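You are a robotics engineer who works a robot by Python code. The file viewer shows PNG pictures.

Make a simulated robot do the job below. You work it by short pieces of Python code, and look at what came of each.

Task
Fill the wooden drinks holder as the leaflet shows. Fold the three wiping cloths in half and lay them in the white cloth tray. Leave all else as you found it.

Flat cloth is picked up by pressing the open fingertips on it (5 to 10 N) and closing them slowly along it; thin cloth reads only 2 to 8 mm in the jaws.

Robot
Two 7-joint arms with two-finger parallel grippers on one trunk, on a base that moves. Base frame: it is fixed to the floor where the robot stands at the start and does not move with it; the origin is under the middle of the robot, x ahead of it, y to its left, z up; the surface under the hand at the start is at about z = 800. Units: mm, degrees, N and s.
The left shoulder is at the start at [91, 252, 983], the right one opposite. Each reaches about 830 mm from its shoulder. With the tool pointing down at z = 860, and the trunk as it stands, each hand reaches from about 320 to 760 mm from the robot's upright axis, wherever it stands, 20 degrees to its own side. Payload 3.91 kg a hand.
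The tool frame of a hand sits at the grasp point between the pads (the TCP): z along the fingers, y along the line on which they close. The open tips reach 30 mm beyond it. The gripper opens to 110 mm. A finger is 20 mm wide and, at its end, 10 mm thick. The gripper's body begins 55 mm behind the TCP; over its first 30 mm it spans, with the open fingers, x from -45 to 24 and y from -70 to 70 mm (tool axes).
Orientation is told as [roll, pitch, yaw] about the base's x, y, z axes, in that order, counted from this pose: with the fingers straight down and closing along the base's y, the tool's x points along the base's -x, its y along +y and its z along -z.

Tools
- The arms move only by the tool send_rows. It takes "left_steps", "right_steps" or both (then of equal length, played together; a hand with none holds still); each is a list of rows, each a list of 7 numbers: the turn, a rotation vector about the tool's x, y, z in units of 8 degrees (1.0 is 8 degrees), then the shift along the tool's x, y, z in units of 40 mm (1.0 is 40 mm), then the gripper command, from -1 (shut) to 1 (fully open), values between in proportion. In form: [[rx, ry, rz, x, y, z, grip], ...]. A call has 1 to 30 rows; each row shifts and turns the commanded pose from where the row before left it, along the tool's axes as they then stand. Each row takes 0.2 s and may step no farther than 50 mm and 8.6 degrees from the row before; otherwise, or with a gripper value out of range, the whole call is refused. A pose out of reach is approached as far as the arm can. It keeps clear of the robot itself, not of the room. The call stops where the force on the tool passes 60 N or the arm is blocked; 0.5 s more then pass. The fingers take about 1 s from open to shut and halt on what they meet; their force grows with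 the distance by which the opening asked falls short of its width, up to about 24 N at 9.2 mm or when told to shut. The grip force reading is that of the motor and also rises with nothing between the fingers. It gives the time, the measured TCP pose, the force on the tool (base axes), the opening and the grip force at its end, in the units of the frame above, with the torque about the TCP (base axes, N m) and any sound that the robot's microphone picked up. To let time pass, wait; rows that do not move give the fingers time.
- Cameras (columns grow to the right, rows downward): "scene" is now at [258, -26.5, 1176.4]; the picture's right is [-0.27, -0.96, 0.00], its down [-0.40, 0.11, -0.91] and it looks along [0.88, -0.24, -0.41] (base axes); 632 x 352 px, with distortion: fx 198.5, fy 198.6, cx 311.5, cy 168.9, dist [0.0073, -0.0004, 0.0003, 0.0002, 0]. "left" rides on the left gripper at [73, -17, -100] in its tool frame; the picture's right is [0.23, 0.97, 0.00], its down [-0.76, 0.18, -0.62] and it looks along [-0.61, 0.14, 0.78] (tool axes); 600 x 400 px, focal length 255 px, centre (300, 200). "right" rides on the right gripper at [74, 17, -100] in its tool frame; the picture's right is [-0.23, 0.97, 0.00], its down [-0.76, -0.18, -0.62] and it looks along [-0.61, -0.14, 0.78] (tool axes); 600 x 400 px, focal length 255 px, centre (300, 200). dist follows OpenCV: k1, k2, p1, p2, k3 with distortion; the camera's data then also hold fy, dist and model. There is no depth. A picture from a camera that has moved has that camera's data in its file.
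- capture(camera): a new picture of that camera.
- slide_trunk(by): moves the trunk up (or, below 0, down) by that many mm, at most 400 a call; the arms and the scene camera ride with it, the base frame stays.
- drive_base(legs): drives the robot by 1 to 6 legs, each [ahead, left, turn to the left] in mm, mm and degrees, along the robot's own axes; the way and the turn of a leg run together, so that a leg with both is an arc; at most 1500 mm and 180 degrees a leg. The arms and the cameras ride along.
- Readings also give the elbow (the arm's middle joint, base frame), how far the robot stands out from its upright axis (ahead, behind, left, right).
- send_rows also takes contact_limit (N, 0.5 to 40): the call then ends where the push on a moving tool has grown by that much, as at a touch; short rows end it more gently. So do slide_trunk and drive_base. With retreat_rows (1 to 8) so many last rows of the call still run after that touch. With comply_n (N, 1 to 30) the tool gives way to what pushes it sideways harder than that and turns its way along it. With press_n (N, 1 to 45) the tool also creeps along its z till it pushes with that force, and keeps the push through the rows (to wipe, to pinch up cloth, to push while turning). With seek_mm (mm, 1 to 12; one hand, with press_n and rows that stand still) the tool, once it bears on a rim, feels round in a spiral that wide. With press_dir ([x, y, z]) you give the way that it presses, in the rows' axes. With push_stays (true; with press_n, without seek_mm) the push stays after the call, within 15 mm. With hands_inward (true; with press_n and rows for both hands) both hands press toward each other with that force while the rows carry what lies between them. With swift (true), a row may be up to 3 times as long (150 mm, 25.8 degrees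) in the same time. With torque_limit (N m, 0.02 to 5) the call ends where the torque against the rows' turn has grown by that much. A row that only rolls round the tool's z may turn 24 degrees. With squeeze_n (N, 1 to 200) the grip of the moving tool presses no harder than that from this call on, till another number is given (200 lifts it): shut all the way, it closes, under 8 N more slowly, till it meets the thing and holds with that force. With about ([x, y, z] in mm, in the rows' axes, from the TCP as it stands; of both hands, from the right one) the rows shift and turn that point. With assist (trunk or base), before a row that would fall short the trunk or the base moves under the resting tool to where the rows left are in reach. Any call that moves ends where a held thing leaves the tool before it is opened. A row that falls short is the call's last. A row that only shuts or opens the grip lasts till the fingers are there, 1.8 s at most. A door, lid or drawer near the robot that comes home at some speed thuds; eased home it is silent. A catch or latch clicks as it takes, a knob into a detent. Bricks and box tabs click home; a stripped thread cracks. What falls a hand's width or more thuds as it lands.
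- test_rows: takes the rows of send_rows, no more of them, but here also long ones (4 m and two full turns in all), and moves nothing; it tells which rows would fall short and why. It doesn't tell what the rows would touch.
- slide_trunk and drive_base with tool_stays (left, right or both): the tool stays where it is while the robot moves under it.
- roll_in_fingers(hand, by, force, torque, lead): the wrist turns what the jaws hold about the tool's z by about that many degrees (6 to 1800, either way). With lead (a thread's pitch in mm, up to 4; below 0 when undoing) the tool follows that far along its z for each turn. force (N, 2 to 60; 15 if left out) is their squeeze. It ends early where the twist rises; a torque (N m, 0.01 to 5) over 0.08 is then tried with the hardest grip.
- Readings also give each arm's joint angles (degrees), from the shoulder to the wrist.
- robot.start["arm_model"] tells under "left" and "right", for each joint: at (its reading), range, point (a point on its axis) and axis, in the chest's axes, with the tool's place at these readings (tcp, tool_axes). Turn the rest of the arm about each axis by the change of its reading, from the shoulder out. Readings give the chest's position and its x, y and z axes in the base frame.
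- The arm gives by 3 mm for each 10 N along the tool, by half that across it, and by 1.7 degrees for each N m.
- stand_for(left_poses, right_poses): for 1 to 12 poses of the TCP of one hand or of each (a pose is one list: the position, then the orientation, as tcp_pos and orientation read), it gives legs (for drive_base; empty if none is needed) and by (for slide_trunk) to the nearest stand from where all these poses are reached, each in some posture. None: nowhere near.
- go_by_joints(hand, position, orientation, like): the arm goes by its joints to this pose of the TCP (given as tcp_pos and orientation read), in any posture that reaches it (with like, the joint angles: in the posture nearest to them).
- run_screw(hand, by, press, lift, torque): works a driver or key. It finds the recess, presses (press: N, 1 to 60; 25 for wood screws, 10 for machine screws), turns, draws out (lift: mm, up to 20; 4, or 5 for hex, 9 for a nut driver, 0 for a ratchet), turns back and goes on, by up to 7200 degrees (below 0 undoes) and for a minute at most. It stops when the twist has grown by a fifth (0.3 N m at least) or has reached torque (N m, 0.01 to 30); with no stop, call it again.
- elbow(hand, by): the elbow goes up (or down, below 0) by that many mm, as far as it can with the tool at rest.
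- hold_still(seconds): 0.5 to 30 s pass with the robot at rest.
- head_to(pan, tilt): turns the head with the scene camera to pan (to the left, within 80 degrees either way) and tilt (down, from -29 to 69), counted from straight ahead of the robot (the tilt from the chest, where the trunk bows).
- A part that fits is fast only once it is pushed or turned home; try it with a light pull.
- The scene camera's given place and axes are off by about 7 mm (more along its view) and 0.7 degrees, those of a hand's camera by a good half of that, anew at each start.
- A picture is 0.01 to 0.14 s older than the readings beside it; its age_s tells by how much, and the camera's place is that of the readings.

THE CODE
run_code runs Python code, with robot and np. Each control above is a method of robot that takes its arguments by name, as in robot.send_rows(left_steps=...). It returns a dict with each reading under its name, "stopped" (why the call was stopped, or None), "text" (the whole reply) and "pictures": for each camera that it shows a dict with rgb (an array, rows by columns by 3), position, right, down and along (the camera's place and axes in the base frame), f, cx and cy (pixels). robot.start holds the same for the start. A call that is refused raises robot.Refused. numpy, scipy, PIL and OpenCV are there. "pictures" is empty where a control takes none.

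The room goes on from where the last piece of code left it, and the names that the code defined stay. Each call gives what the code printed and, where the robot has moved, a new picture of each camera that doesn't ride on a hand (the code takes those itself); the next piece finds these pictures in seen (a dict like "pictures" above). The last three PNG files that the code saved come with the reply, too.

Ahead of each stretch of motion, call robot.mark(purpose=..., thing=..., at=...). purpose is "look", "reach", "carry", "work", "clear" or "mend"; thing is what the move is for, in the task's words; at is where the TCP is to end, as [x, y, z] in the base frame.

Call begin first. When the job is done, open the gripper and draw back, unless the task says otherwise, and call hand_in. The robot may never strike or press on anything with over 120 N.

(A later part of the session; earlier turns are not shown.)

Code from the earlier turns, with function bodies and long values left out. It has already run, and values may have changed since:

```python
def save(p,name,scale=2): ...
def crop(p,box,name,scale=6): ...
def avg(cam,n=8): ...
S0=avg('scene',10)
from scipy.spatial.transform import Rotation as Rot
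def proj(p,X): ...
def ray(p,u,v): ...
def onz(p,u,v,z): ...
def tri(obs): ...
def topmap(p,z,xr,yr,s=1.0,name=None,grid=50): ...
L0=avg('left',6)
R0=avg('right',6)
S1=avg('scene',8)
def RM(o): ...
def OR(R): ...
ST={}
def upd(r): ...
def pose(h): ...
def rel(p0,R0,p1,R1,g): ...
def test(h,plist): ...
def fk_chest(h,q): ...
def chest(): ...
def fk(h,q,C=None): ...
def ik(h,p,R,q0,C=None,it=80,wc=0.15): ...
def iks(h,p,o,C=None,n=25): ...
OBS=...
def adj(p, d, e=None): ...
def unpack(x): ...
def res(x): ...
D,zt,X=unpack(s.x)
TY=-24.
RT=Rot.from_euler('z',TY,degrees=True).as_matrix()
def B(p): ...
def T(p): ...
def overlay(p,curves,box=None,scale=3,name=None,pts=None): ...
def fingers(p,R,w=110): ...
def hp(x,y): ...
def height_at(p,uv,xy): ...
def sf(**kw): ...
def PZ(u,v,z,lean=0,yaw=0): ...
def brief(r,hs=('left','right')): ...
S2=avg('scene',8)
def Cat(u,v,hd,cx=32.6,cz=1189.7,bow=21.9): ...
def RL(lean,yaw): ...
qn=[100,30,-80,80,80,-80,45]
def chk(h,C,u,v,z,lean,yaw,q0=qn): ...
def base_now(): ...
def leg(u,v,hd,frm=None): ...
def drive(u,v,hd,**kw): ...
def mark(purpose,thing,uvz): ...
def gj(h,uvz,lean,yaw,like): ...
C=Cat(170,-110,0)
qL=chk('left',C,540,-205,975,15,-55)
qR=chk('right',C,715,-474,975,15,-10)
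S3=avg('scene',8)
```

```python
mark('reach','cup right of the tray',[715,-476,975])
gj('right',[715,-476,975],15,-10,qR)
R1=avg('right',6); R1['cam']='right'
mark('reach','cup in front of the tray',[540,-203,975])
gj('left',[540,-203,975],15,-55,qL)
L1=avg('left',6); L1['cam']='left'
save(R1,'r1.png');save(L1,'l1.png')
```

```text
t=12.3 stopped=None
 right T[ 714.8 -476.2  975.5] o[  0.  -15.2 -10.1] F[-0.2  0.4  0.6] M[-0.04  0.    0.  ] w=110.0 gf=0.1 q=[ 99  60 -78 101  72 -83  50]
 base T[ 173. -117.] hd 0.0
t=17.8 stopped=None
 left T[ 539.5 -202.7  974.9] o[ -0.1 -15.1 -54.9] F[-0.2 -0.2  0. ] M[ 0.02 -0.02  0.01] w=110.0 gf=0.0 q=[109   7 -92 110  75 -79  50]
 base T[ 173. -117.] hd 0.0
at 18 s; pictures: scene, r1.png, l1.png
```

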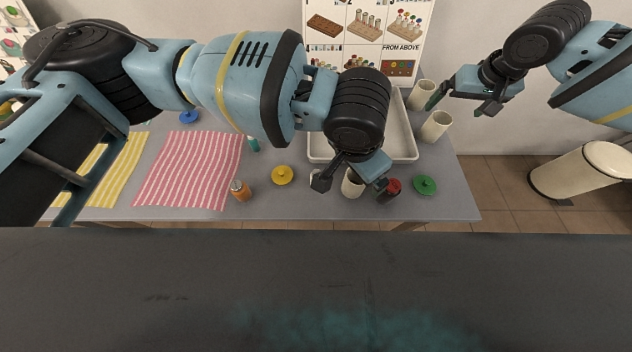

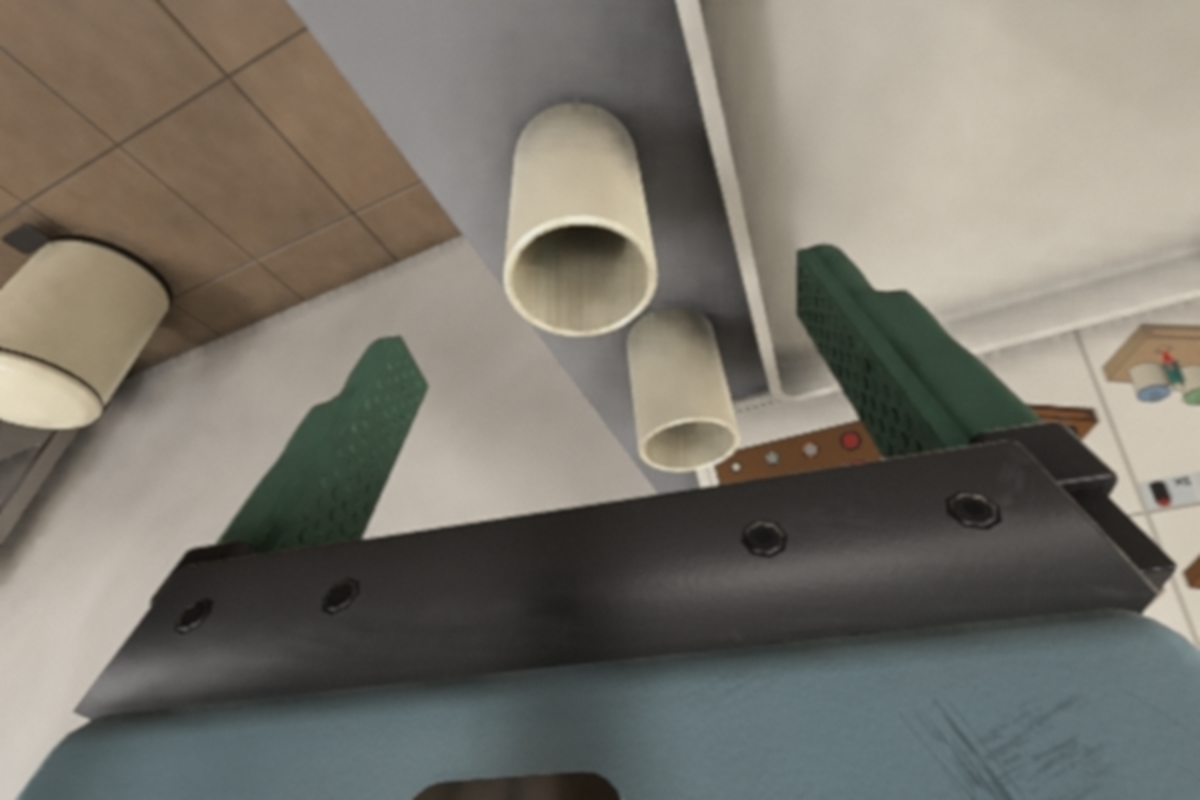

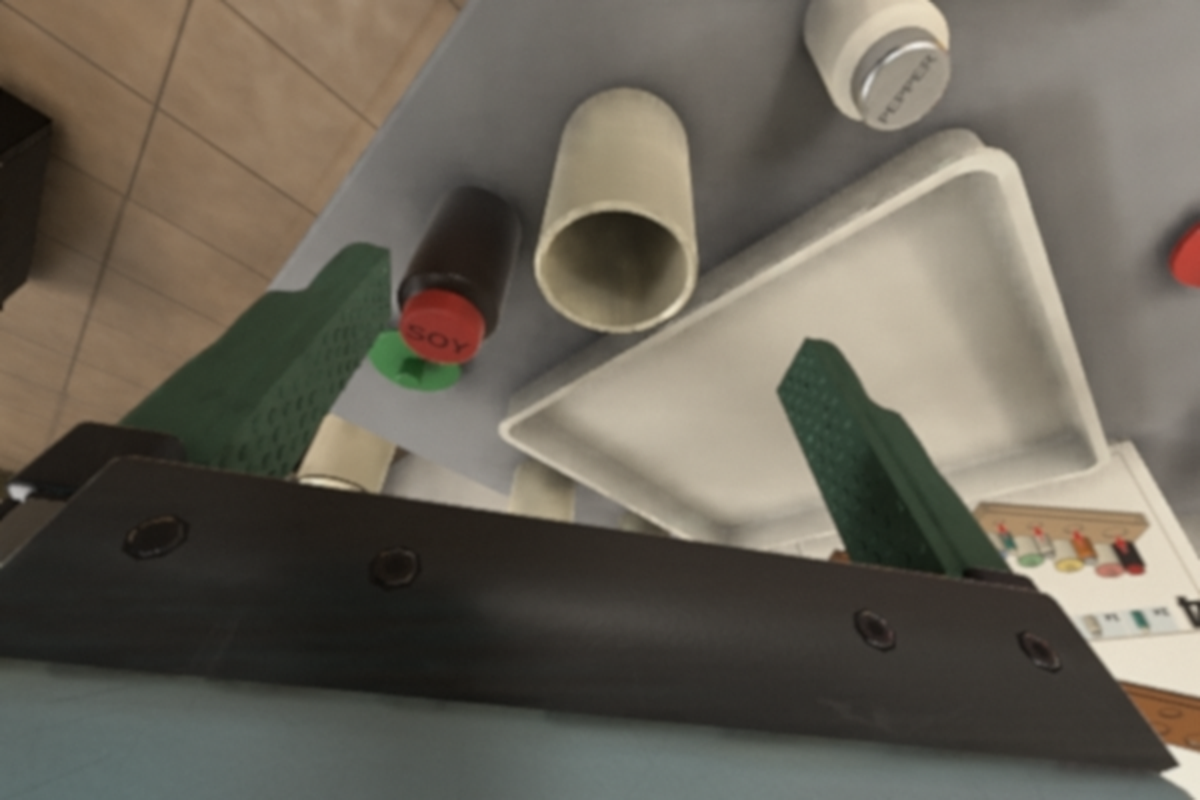

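```python
src=r'''
import numpy as np, cv2
from scipy.ndimage import map_coordinates, gaussian_filter
from scipy.sparse import lil_matrix
def rv(a): return Rot.from_rotvec(np.radians(a)).as_matrix()
VW={}; PAR={}; PRI={}; CUR={}; EDG={}; LINK=[]
def par(n,val,sig,mu=None):
    PAR[n]=np.atleast_1d(np.array(val,float)); PRI[n]=(np.atleast_1d(np.array(val if mu is None else mu,float)).copy(),np.ones_like(PAR[n])*np.array(sig,float))
CAMT={'left':(np.array([73.,-17,-100])),'right':np.array([74.,17,-100])}
def addview(n,p,group=None,tool=None,w=110):
    q=dict(p)
    for k in('position','right','down','along'): q[k]=RT.T@p[k]
    q['group']=group or n; q['w']=w
    if tool is not None: q['tp']=RT.T@tool[0]; q['tR']=RT.T@tool[1]
    if 'e_'+q['group'] not in PAR:
        par('e_'+q['group'],np.zeros(6),[1.5,1.5,1,.1,.1,.1] if p['cam']=='scene' else [3,3,3,.35,.35,.35])
    g=q['rgb'].astype(float); q['lin']=gaussian_filter(g,(0.5,0.5,0))
    VW[n]=q; CUR.setdefault(n,[]); return q
def tool_true(v,P):
    e=P['e_'+v['group']]; return v['tp']+e[:3],rv(e[3:])@v['tR']
def cam(n,P=None):
    P=P or PAR; v=VW[n]; d=P['m_'+v['cam']]; e=P['e_'+v['group']]
    if 'M' not in v:
        M=np.stack([v['right'],v['down'],v['along']],1); U,_,Vt=np.linalg.svd(M); v['M']=U@Vt
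    M=v['M']; pos=v['position']+M@d[:3]; M=M@rv(d[3:]); E=rv(e[3:]); c=v.get('tp',v['position'])
    pos=c+E@(pos-c)+e[:3]; M=E@M
    q={k:v[k] for k in('rgb','f','cx','cy','fy','dist') if k in v}; q.update(position=pos,right=M[:,0],down=M[:,1],along=M[:,2]); return q
# object frames
def frame(o,P,v):
    if o.startswith('H'):   # held: pose in tool frame, R0 stored
        p,R=tool_true(v,P); a=P[o]; return p+R@a[:3],R@HR[o]@rv([a[3],a[4],0])
    a=P[o]
    if o=='holder' or o=='tray': return np.array([a[0],a[1],P['zt'][0]]),rv([0,0,a[2]])
    return np.array([a[0],a[1],P['zt'][0]+(a[2] if len(a)>2 else 0)]),np.eye(3)
HR={}
def val(s,P):
    return P[s[0]][s[1]] if isinstance(s,tuple) else s
def holexy(i,P):
    g=P['hg']; return np.array([0 if i<4 else -g[1],(1.5-i%4)*g[0]])
def pts(c,t,P,v,cp):
    k=c[0]
    if k=='fing':
        p,R=tool_true(v,P); s,sx,kind=c[1:]; f=P['fg']; y=s*(v['w']/2+f[0])
        if kind=='edge': L=np.stack([0*t+sx*f[1],0*t+y,f[2]-2-t*35],1)
        else: L=np.stack([(2*t-1)*f[1]*.7,0*t+y,0*t+f[2]],1)
        return p+L@R.T
    if k=='line':
        o,R=frame(c[1],P,v); a,b=c[2](P); return o+(np.outer(1-t,a)+np.outer(t,b))@R.T
    o,R=frame(c[1],P,v)
    if k=='hole':
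        i=c[2]; r=P['hr'][0 if i<4 else i-3]; xy=holexy(i,P); a=2*np.pi*t
        return o+np.stack([xy[0]+r*np.cos(a),xy[1]+r*np.sin(a),0*t+P['hg'][2]],1)@R.T
    r=val(c[2],P); l=R.T@(cp-o); a0=np.arctan2(l[1],l[0]); al=np.arccos(min(r/max(np.hypot(l[0],l[1]),1e-6),1))
    if k=='arc':
        a={'all':a0+2*np.pi*t,'near':a0+al*(2*t-1)*.95,'far':a0+np.pi+(np.pi-al)*(2*t-1)}[c[4]]
        return o+np.stack([r*np.cos(a),r*np.sin(a),0*t+val(c[3],P)],1)@R.T
    if k=='side':
        a=a0+c[5]*al; z0=val(c[3],P); z1=val(c[4],P)
        return o+np.stack([0*t+r*np.cos(a),0*t+r*np.sin(a),z0+(z1-z0)*(.08+.84*t)],1)@R.T
def deps(c,v):
    d={'m_'+v['cam'],'e_'+v['group']}
    if c[0]=='fing': return d|{'fg'}
    d|={c[1]}
    if not c[1].startswith('H'): d|={'zt'}
    if c[1]=='holder': d|={'hg','hr','hb'}
    if c[1]=='tray': d|={'tg'}
    for s in c[2:]:
        if isinstance(s,tuple): d.add(s[0])
    return d
def gmask(v):
    im=v['rgb'].astype(float); m=np.zeros(im.shape[:2],np.uint8)
    if v['cam']=='scene': return m
    poly=np.array([[0,240],[60,222],[520,284],[600,340],[600,400],[0,400]]) if v['cam']=='left' else np.array([[600,236],[510,216],[85,272],[0,360],[0,400],[600,400]])
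    cv2.fillPoly(m,[poly],1)
    p,R=tool_true(v,PAR); c=cam([k for k in VW if VW[k] is v][0])
    for s in(-1,1):
        y=v['w']/2+PAR['fg'][0]
        L=np.array([[x,s*(y+dy),z] for x in(-12,12) for dy,z in((-1.5,32),(12,32),(-1.5,-50),(26,-50),(22,10))])
        cv2.fillConvexPoly(m,cv2.convexHull(proj(c,p+L@R.T).round().astype(np.int32)),1)
    return m
def extract(n,w=3,thr=5):
    v=VW[n]; cp=cam(n); H,W=v['rgb'].shape[:2]; out=[]; m=gmask(v)
    for b in v.get('masks',[]): cv2.fillPoly(m,[np.array(b,np.int32)],1)
    for c in CUR[n]:
        L=np.linalg.norm(np.diff(proj(cp,pts(c,np.linspace(0,1,20),PAR,v,cp['position'])),axis=0),axis=1).sum()
        N=int(np.clip(L/2.5,6,40)); t=(np.arange(N)+.5)/N
        uv=proj(cp,pts(c,t,PAR,v,cp['position'])); tg=proj(cp,pts(c,t+1e-3,PAR,v,cp['position']))-uv
        tg/=np.linalg.norm(tg,axis=1)[:,None]+1e-12; nr=np.stack([-tg[:,1],tg[:,0]],1)
        s=np.arange(-w-.5,w+.51,.125); Q=uv[:,None]+s[None,:,None]*nr[:,None]
        prof=np.stack([map_coordinates(v['lin'][...,k],[Q[...,1],Q[...,0]],order=3,mode='nearest') for k in range(3)],-1)
        g=np.linalg.norm(prof[:,8:]-prof[:,:-8],axis=-1)/1.732; ss=s[4:-4]
        pk=np.zeros_like(g,bool); pk[:,1:-1]=(g[:,1:-1]>=g[:,2:])&(g[:,1:-1]>g[:,:-2])
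        j=np.argmax(g*pk*np.exp(-.5*(ss/(w*.8))**2),1); gj=(g*pk)[np.arange(N),j]
        ok=(gj>thr)&(uv[:,0]>3)&(uv[:,0]<W-4)&(uv[:,1]>3)&(uv[:,1]<H-4)
        if c[0]!='fing':
            ii=np.clip(uv.round().astype(int),0,[W-1,H-1]); ok&=m[ii[:,1],ii[:,0]]==0
        if ok.sum()>=3: out.append((c,t[ok],(uv+ss[j][:,None]*nr)[ok],nr[ok]))
    EDG[n]=out
def solve(views=None,free=None,sig=.6,verbose=True):
    views=views or list(EDG); blocks=[(n,e) for n in views for e in EDG[n]]
    used=set().union(*[deps(e[0],VW[n]) for n,e in blocks])
    names=[k for k in PAR if k in used and (free is None or k in free)]
    off=np.cumsum([0]+[len(PAR[k]) for k in names]); x=np.concatenate([PAR[k] for k in names])
    def mk(x):
        P=dict(PAR); P.update({k:x[off[i]:off[i+1]] for i,k in enumerate(names)}); return P
    def br(n,e,P,cp):
        c,t,uv,nr=e; return ((proj(cp,pts(c,t,P,VW[n],cp['position']))-uv)*nr).sum(1)
    mu=np.concatenate([PRI[k][0] for k in names]); sg=np.concatenate([PRI[k][1] for k in names])
    for it in range(4):
        P=mk(x); Hs=np.diag(1/sg**2); g=(x-mu)/sg**2; allr=[]; cc={}
        def gc(n,i,x2):
            if (n,i) not in cc: cc[n,i]=cam(n,mk(x2))
            return cc[n,i]
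        for n,e in blocks:
            cp=gc(n,-1,x); r=br(n,e,P,cp); allr.append(r); idx=[];J=[]
            for k in deps(e[0],VW[n]):
                if k not in names: continue
                i=names.index(k)
                for a in range(off[i],off[i+1]):
                    x2=x.copy(); x2[a]+=1e-3; P2=dict(P); P2[k]=x2[off[i]:off[i+1]]
                    J.append((br(n,e,P2,gc(n,a,x2) if k[:2] in('m_','e_') else cp)-r)/1e-3); idx.append(a)
            if not idx: continue
            J=np.array(J).T; wt=1/(1+(r/sig)**2)/sig**2*min(1,12/len(r))
            Hs[np.ix_(idx,idx)]+=J.T@(J*wt[:,None]); g[idx]+=J.T@(wt*r)
        x=x-np.linalg.solve(Hs,g)
    PAR.update({k:x[off[i]:off[i+1]].copy() for i,k in enumerate(names)})
    cov=np.linalg.inv(Hs); sd=np.sqrt(np.diag(cov)); SD.update({k:sd[off[i]:off[i+1]] for i,k in enumerate(names)})
    if verbose: print('median |r| %.2f px'%np.median(np.abs(np.concatenate(allr))))
SD={}
def show(n,box=None,scale=3,name=None,dots=True):
    v=VW[n]; cp=cam(n)
    return overlay(cp,[pts(c,np.linspace(0,1,40),PAR,v,cp['position']) for c in CUR[n]],box,scale,name,np.concatenate([e[2] for e in EDG[n]]) if dots and EDG.get(n) else None)
def cup(o): return [('arc',o,('cupd',0),('cupd',1),'far'),('arc',o,('cupd',2),('cupd',1),'all'),('arc',o,('cupd',0),0.,'near'),('side',o,('cupd',0),0.,('cupd',1),1),('side',o,('cupd',0),0.,('cupd',1),-1)]
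def lid(o): return [('arc',o,('lidd',0),('lidd',2),'far'),('arc',o,('lidd',0),('lidd',1),'near')]
def knob(o): return [('arc',o,('lidd',3),('lidd',4),'all')]
def bot(o,d=None):
    d=d or 'd_'+o
    return [('arc',o,(d,1),(d,2),'far'),('arc',o,(d,0),0.,'near'),('side',o,(d,0),0.,(d,3),1),('side',o,(d,0),0.,(d,3),-1)]
def holes(ii): return [('hole','holder',i) for i in ii]
def hline(i):
    def f(P):
        b=P['hb']; z=P['hg'][2]; c=np.array([[b[0],b[2],z],[b[0],-b[2],z],[b[1],-b[2],z],[b[1],b[2],z]])
        a,e=c[i],c[(i+1)%4]; return a+(e-a)*.03,e+(a-e)*.03
    return ('line','holder',f)
def tline(i):
    def f(P):
        b=P['tg']; z=b[2]; c=np.array([[b[0],b[1],z],[b[0],-b[1],z],[-b[0],-b[1],z],[-b[0],b[1],z]])
        a,e=c[i],c[(i+1)%4]; return a+(e-a)*.08,e+(a-e)*.08
    return ('line','tray',f)
def fing(): return [('fing',s,sx,k) for s in(-1,1) for sx,k in((-1,'edge'),(0,'tip'))]
def pp(*ks):
    for k in ks or PAR: print(k,PAR[k].round(1) if k[:2] not in('m_','e_') else PAR[k].round(2),'+-',SD.get(k,np.zeros(1)).round(1))
'''
open('ba.py','w').write(src); exec(src)
par('m_scene',D['scene'],[5,5,7,.6,.6,.6],np.zeros(6))
par('m_left',[0,0,5,0,0,0],[3,3,4.5,.4,.4,.4],np.zeros(6)); par('m_right',[0,0,3,0,0,0],[3,3,4.5,.4,.4,.4],np.zeros(6))
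par('zt',802,6,800); par('fg',[1.5,10,30],[2,.5,.7],[0,10,30])
par('cupd',[27,90,24.5],10); par('lidd',[30.5,8,12,8,28],[10,4,4,3,5])
for k,uv in dict(cA=(816,150),cB=(553,-222),cC=(738,-478),cD=(866,-472),lb=(818,315),lg=(568,-423),lr=(782,-13),ly=(595,-24),soy=(530,-303),sugar=(533,77),white=(572,-121),teal=(684,67)).items(): par(k,uv,100)
par('d_soy',[24,17,89,65],8);par('d_sugar',[20,13,73,52],8);par('d_white',[16,12,67,48],8);par('d_teal',[11.5,9,75,52],8)
for k in('d_soy','d_sugar','d_white','d_teal'): PRI[k][1][3]=.01
par('holder',[1074,187,-8.3],100); par('hg',[96.5,86,36],10); par('hr',[28.5,25,21,17,13],5); par('hb',[45,-135,200],20)
par('tray',[795,-260,0],100); par('tg',[160,165,30],30)
st=robot.start
def tl(r,h): return np.array(r[h+'_tcp_pos']),RM(r[h+'_orientation'])
for n,p in dict(S0=S0,S1=S1,S2=S2,S3=S3).items(): addview(n,p)
addview('L0',L0,tool=tl(st,'left')); addview('R0',R0,tool=tl(st,'right'))
addview('L1',L1,tool=pose('left')); addview('R1',R1,tool=pose('right'))
allb=bot('soy')+bot('sugar')+bot('white')+bot('teal'); alll=lid('lb')+lid('lg')+lid('lr')+lid('ly')
CUR['S0']=cup('cA')+cup('cB')+allb+lid('lb')+lid('lr')+lid('ly')+holes(range(8))+[hline(0),hline(1),hline(3)]
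CUR['S1']=cup('cB')+cup('cC')+allb+alll
for n in('S2','S3'): CUR[n]=cup('cA')+cup('cB')+cup('cC')+cup('cD')+allb+alll+holes(range(8))+[hline(0),hline(1),hline(3)]
CUR['L0']=bot('sugar')+bot('teal')+lid('ly')+lid('lr')+fing()
CUR['R0']=cup('cB')+cup('cC')+bot('soy')+bot('white')+lid('ly')+lid('lg')+fing()
CUR['L1']=cup('cB')+bot('soy')+bot('white')+fing()
CUR['R1']=cup('cC')+cup('cD')+fing()
PAR['e_L0'][2]=-6;PAR['e_R0'][2]=-6
show('S3',(130,30,500,230),4,'a.png');show('L1',(150,0,520,220),4,'b.png');show('R1',(150,20,520,260),4,'c.png')
```

```text
at 18 s; pictures: a.png, b.png, c.png
```

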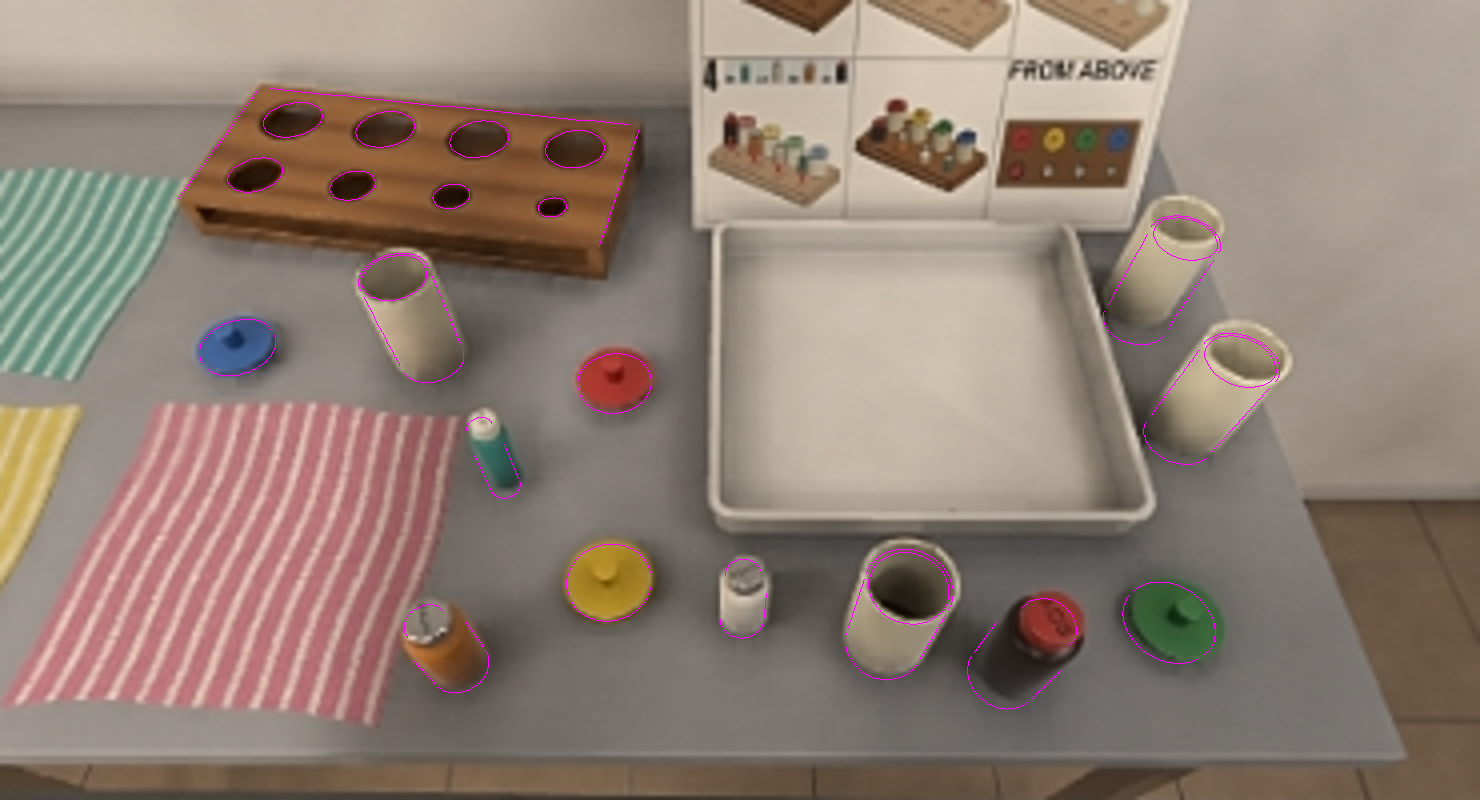

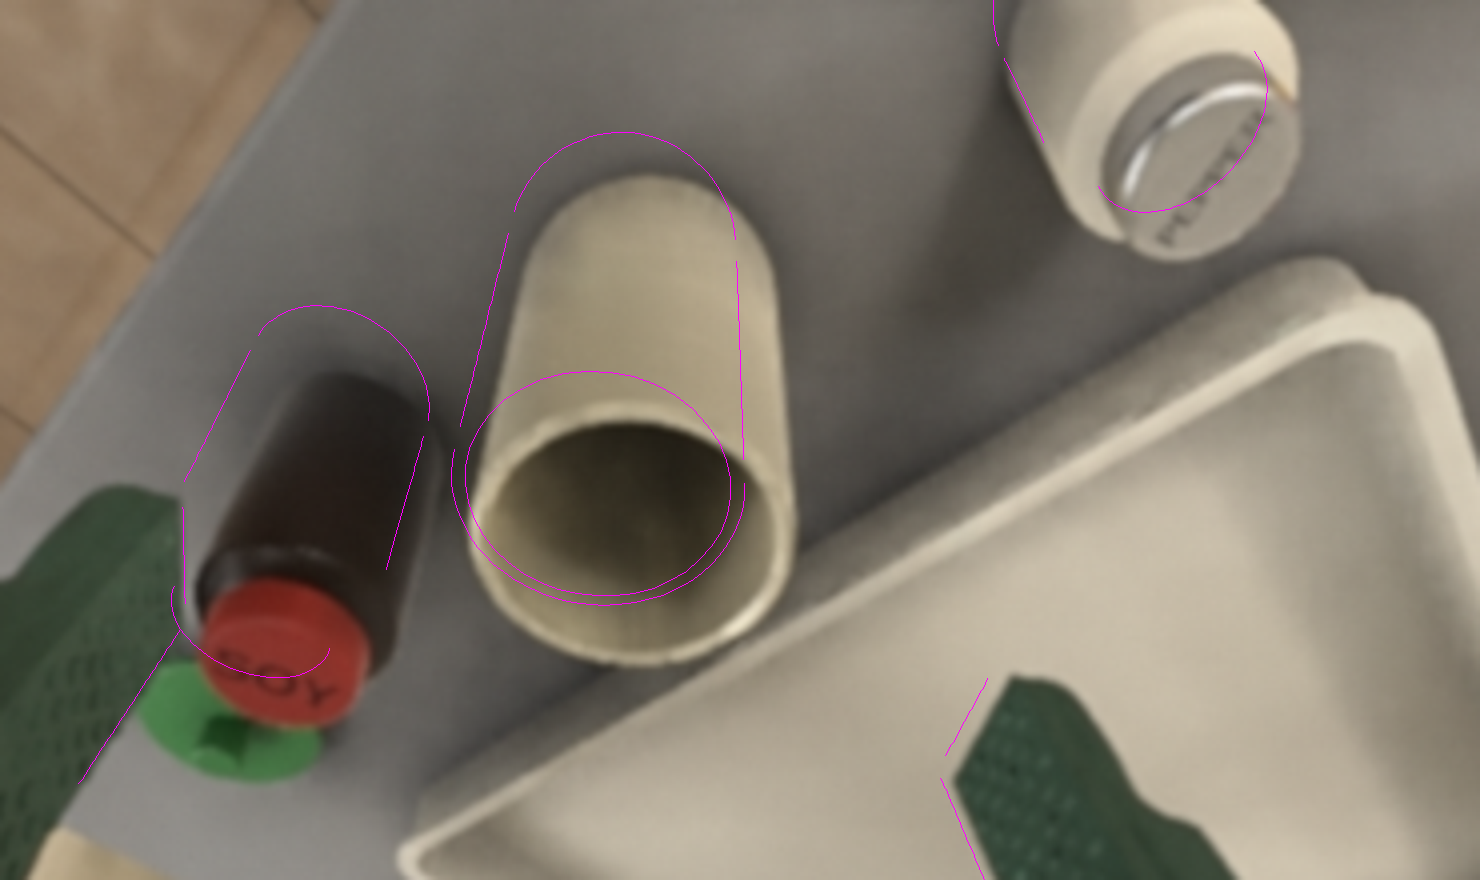

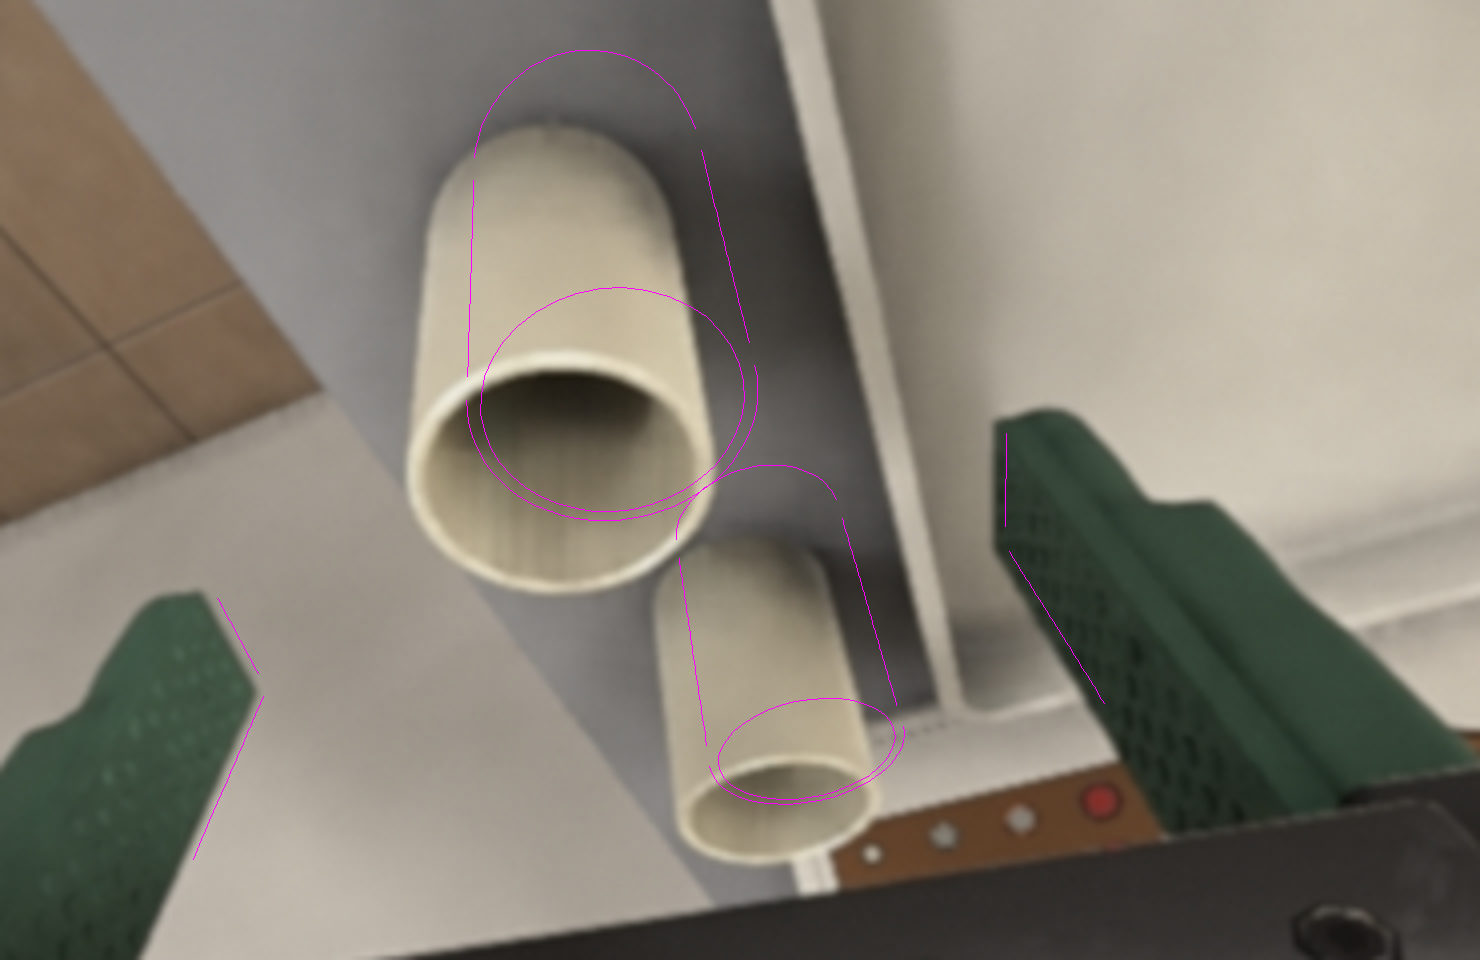

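```python
_pts=pts
def pts(c,t,P,v,cp):
    if c[0]=='pt':
        o,R=frame(c[1],P,v); return o+np.outer(np.ones_like(t),R@np.array([0,0,val(c[2],P)]))
    if c[0]=='hpt':
        o,R=frame('holder',P,v); return o+np.outer(np.ones_like(t),R@np.r_[holexy(c[2],P),P['hg'][2]])
    return _pts(c,t,P,v,cp)
def topz(o):
    return ('cupd',1) if o[0]=='c' else ('lidd',4) if o[0]=='l' else ('d_'+o,2)
def ptobs(o,uv):
    c=('hpt','holder',int(o[1])) if o[0]=='h' else ('pt',o,topz(o))
    return (c,np.zeros(2),np.array([uv,uv],float),np.eye(2))
ren={'ky':'ly','kr':'lr','kb':'lb','kg':'lg'}
PT={v:{ren.get(k,k):np.array(uv)/2-.25 for k,uv in OBS[v].items() if k[1] not in 'NF'} for v in OBS}
def cz(d,box,s): return {k:(np.array(uv)+.5)/s-.5+np.array(box) for k,uv in d.items()}
PT['S0'].update(cz(dict(cA=(625,345),h0=(348,175),h1=(524,196),h2=(710,219),h3=(910,245),h4=(275,236),h5=(466,263),h6=(668,290),h7=(884,319)),(250,140),9))
PT['S3']=cz(dict(cA=(394,274),cB=(916,577),cC=(1250,355),cD=(1186,224),ly=(604,566),lr=(612,367),lb=(229,334),lg=(1190,607),soy=(1053,618),white=(746,572),sugar=(425,618),teal=(483,421),h0=(292,120),h3=(574,148),h4=(254,175),h7=(552,207)),(130,30),4)
PT['S2']=cz(dict(cA=(592,188),cB=(953,365),cC=(1161,241),cD=(1112,161),ly=(739,372),lr=(726,256),lb=(467,234),lg=(1125,401),soy=(1049,389),white=(840,367),sugar=(640,388),teal=(658,277),h0=(491,102),h3=(684,122),h4=(471,136),h7=(674,157)),(90,0),3)
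PT['L1']=cz(dict(cB=(631,536),soy=(283,670),white=(1215,175)),(150,0),4)
PT['R1']=cz(dict(cC=(561,472),cD=(780,810)),(150,20),4)
for n in PT: EDG[n]=[ptobs(o,uv) for o,uv in PT[n].items()]
solve(sig=2); solve(sig=1); PAR['cupd'][[0,2]]=[28.5,26]
for w,sg in ((4,1.5),(3,1),(2,.6),(1.5,.4),(1.5,.4)):
    for n in VW: extract(n,w)
    solve(sig=sg)
pp()
show('S3',(130,30,500,230),4,'a.png',False);show('L1',(150,0,520,220),4,'b.png');show('R1',(150,20,520,260),4,'c.png')
```

```text
median |r| 0.25 px
median |r| 0.18 px
median |r| 0.25 px
median |r| 0.20 px
median |r| 0.18 px
median |r| 0.16 px
median |r| 0.13 px
m_scene [-2.48 -3.66  3.79  0.32 -0.34 -0.86] +- [1.8 1.4 1.8 0.1 0.1 0.1]
m_left [-1.44 -2.36  3.61  0.36 -0.32  0.38] +- [0.6 0.7 1.8 0.2 0.2 0.1]
m_right [ 1.44 -0.65  3.42  0.14  0.05 -0.17] +- [0.5 0.7 1.9 0.2 0.2 0.1]
zt [805.7] +- [2.2]
fg [ 1.1  9.9 30.1] +- [0.7 0.5 0.7]
cupd [30.3 87.1 26.7] +- [0.1 0.4 0.1]
lidd [31.9  8.2  8.4  8.  28. ] +- [0.2 0.3 0.3 3.  5. ]
cA [819.4 149.9] +- [2.3 1.9]
cB [ 558.7 -225.5] +- [1.6 1.5]
cC [ 748.5 -488.1] +- [2.2 2.1]
cD [ 889.3 -479.7] +- [2.6 2.2]
lb [818.5 316.5] +- [2.5 2.3]
lg [ 571.5 -432.3] +- [1.7 1.9]
lr [786.8 -13.9] +- [2.2 1.6]
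ly [596.3 -24.9] +- [1.6 1.5]
soy [ 534.8 -310.2] +- [1.6 1.6]
sugar [535.2  76.6] +- [1.6 1.6]
white [ 574.1 -123.7] +- [1.6 1.5]
teal [690.5  65.7] +- [1.9 1.6]
d_soy [22.7 17.2 85.5 65. ] +- [0.1 0.2 0.4 0. ]
d_sugar [20.8 14.5 70.4 52. ] +- [0.1 0.2 0.5 0. ]
d_white [17.2 12.2 66.5 48. ] +- [0.1 0.2 0.5 0. ]
d_teal [12.3  9.3 71.7 52. ] +- [0.2 0.4 0.6 0. ]
holder [1068.7  185.1   -7.9] +- [3.5 2.2 0.2]
hg [95.9 85.6 35.8] +- [0.4 0.6 0.9]
hr [30.6 23.5 20.4 16.5 13.3] +- [0.2 0.4 0.4 0.5 0.5]
hb [  50.6 -135.1  199.6] +- [ 0.7 20.   0.9]
tray [ 795. -260.    0.] +- [0.]
tg [160. 165.  30.] +- [0.]
e_S0 [ 1.81  0.99  0.03 -0.04  0.01  0.02] +- [1.  0.9 0.8 0.1 0.1 0.1]
e_S1 [-0.86 -0.42  0.04  0.01 -0.06 -0.  ] +- [0.9 0.8 0.8 0.1 0.1 0.1]
e_S2 [-0.28  0.13  0.37 -0.03  0.02 -0.03] +- [0.9 0.9 0.7 0.1 0.1 0.1]
e_S3 [-0.07 -0.21  0.08  0.03  0.01  0.01] +- [0.9 1.  0.7 0.1 0.1 0.1]
e_L0 [-0.22  0.87 -4.08  0.05  0.15  0.02] +- [1.5 1.9 1.6 0.2 0.2 0.2]
e_R0 [-1.81 -2.85  0.5  -0.13 -0.04 -0.23] +- [1.3 1.5 1.4 0.1 0.2 0.2]
e_L1 [ 0.01 -3.75 -2.97  0.04  0.25 -0.19] +- [1.3 1.7 1.3 0.2 0.2 0.2]
e_R1 [-0.46  3.82  0.33 -0.22  0.26  0.46] +- [1.7 1.9 1.4 0.1 0.2 0.2]
at 18 s; pictures: a.png, b.png, c.png
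```

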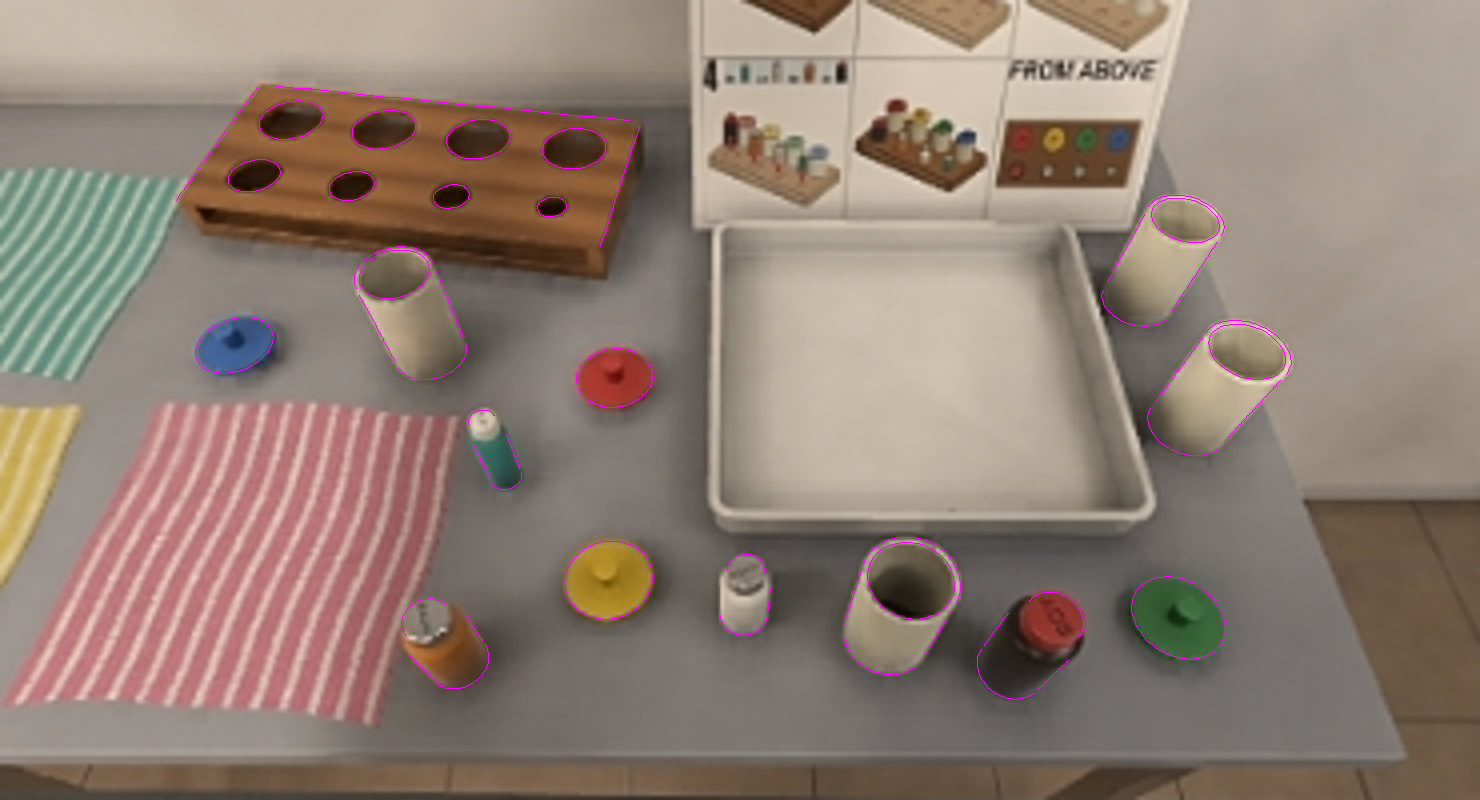

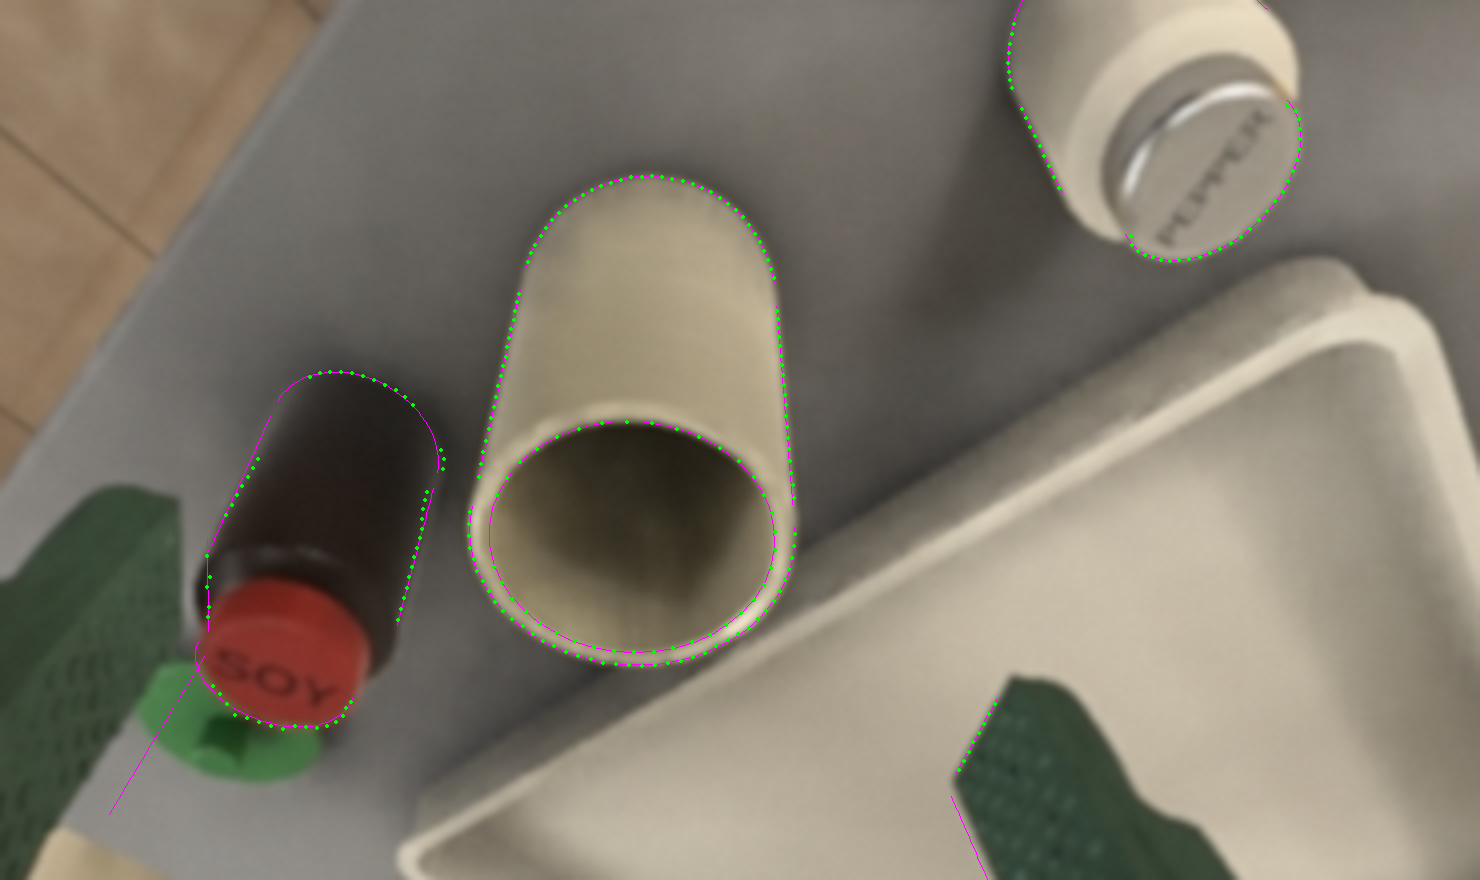

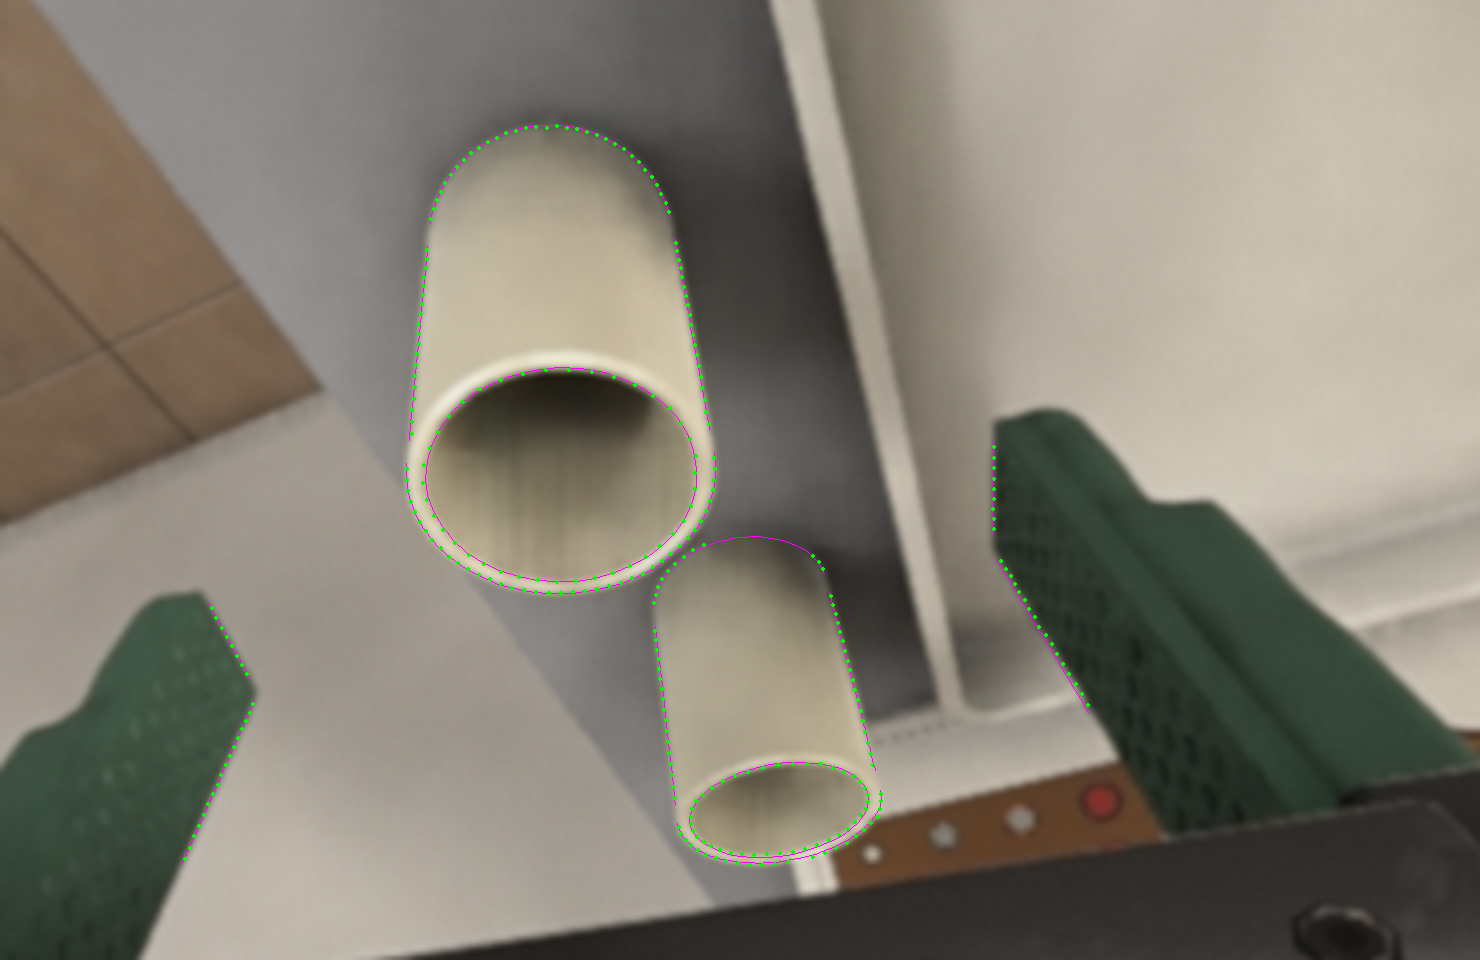

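```python
_pts2=pts; _deps=deps
def pts(c,t,P,v,cp):
    if c[0]=='fpt':
        p,R=tool_true(v,P); f=P['fg']; return p+np.outer(np.ones_like(t),R@np.array([c[2]*f[1],c[1]*(v['w']/2+f[0]),f[2]]))
    return _pts2(c,t,P,v,cp)
def deps(c,v):
    if c[0]=='fpt': return {'m_'+v['cam'],'e_'+v['group'],'fg'}
    return _deps(c,v)
FP={'left':cz({(-1,1):(179,498),(-1,-1):(182,625),(1,1):(1012,675),(1,-1):(953,780)},(150,0),4),'right':cz({(-1,1):(203,593),(-1,-1):(257,692),(1,1):(994,422),(1,-1):(995,548)},(150,20),4)}
for n in('L0','L1','R0','R1'):
    EDG[n]=[e for e in EDG[n] if e[0][0]!='fing']+[(('fpt',)+k,np.zeros(2),np.array([uv,uv]),np.eye(2)) for k,uv in FP[VW[n]['cam']].items()]
solve(sig=3);solve(sig=1)
for w,sg in ((2,.6),(1.5,.4),(1.5,.4)):
    for n in VW: extract(n,w)
    solve(sig=sg)
pp()
show('L0',(0,0,520,260),3,'a.png');show('L1',(150,0,520,220),4,'b.png');show('R0',(0,20,520,280),3,'c.png')
```

```text
median |r| 0.20 px
median |r| 0.16 px
median |r| 0.17 px
median |r| 0.15 px
median |r| 0.13 px
m_scene [-3.03 -3.89  3.61  0.32 -0.32 -0.84] +- [1.8 1.4 1.8 0.1 0.1 0.1]
m_left [ 0.05 -1.2   6.51  0.33 -0.3   0.34] +- [0.5 0.7 1.8 0.2 0.2 0.1]
m_right [ 1.51 -0.37  0.02  0.14  0.02 -0.11] +- [0.5 0.7 1.9 0.2 0.2 0.1]
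zt [806.] +- [2.2]
fg [ 2.4  9.9 30.2] +- [0.7 0.5 0.7]
cupd [30.3 87.  26.7] +- [0.1 0.4 0.1]
lidd [31.9  7.9  8.1  8.  28. ] +- [0.2 0.3 0.3 3.  5. ]
cA [819.6 150.2] +- [2.3 1.9]
cB [ 558.8 -225.1] +- [1.6 1.5]
cC [ 748.4 -487.8] +- [2.2 2.1]
cD [ 889.4 -479.6] +- [2.6 2.2]
lb [819.1 317. ] +- [2.5 2.3]
lg [ 571.6 -432.1] +- [1.7 1.9]
lr [787.3 -13.4] +- [2.2 1.6]
ly [596.6 -24.5] +- [1.6 1.5]
soy [ 534.8 -309.8] +- [1.6 1.6]
sugar [535.4  77.1] +- [1.6 1.6]
white [ 574.2 -123.3] +- [1.6 1.5]
teal [690.4  66. ] +- [1.9 1.6]
d_soy [22.7 17.2 85.4 65. ] +- [0.1 0.2 0.4 0. ]
d_sugar [20.9 14.6 70.2 52. ] +- [0.1 0.2 0.5 0. ]
d_white [17.3 12.2 66.4 48. ] +- [0.1 0.2 0.5 0. ]
d_teal [12.5  8.9 71.9 52. ] +- [0.2 0.5 0.7 0. ]
holder [1069.3  185.4   -7.9] +- [3.5 2.2 0.2]
hg [96.  85.6 35.6] +- [0.4 0.6 0.9]
hr [30.6 23.6 20.4 16.5 13.2] +- [0.2 0.4 0.4 0.5 0.5]
hb [  50.6 -135.   199.7] +- [ 0.7 20.   0.9]
tray [ 795. -260.    0.] +- [0.]
tg [160. 165.  30.] +- [0.]
e_S0 [ 2.07  1.05  0.02 -0.05  0.01  0.02] +- [1.  0.9 0.8 0.1 0.1 0.1]
e_S1 [-0.9  -0.37  0.05  0.02 -0.06 -0.  ] +- [0.9 0.8 0.8 0.1 0.1 0.1]
e_S2 [-0.32  0.16  0.45 -0.02  0.02 -0.03] +- [0.9 0.9 0.7 0.1 0.1 0.1]
e_S3 [-0.16 -0.26  0.1   0.03  0.01  0.  ] +- [0.9 1.  0.7 0.1 0.1 0.1]
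e_L0 [-1.33 -1.25 -1.67  0.02  0.25 -0.02] +- [1.5 1.9 1.7 0.2 0.2 0.2]
e_R0 [ 0.06 -2.07 -2.06 -0.15 -0.06 -0.19] +- [1.3 1.5 1.4 0.1 0.2 0.2]
e_L1 [-3.31 -2.21 -1.67  0.    0.23 -0.29] +- [1.3 1.7 1.3 0.2 0.2 0.2]
e_R1 [ 1.77  3.27 -1.58 -0.25  0.24  0.49] +- [1.7 1.9 1.4 0.1 0.2 0.2]
at 18 s; pictures: a.png, b.png, c.png
```

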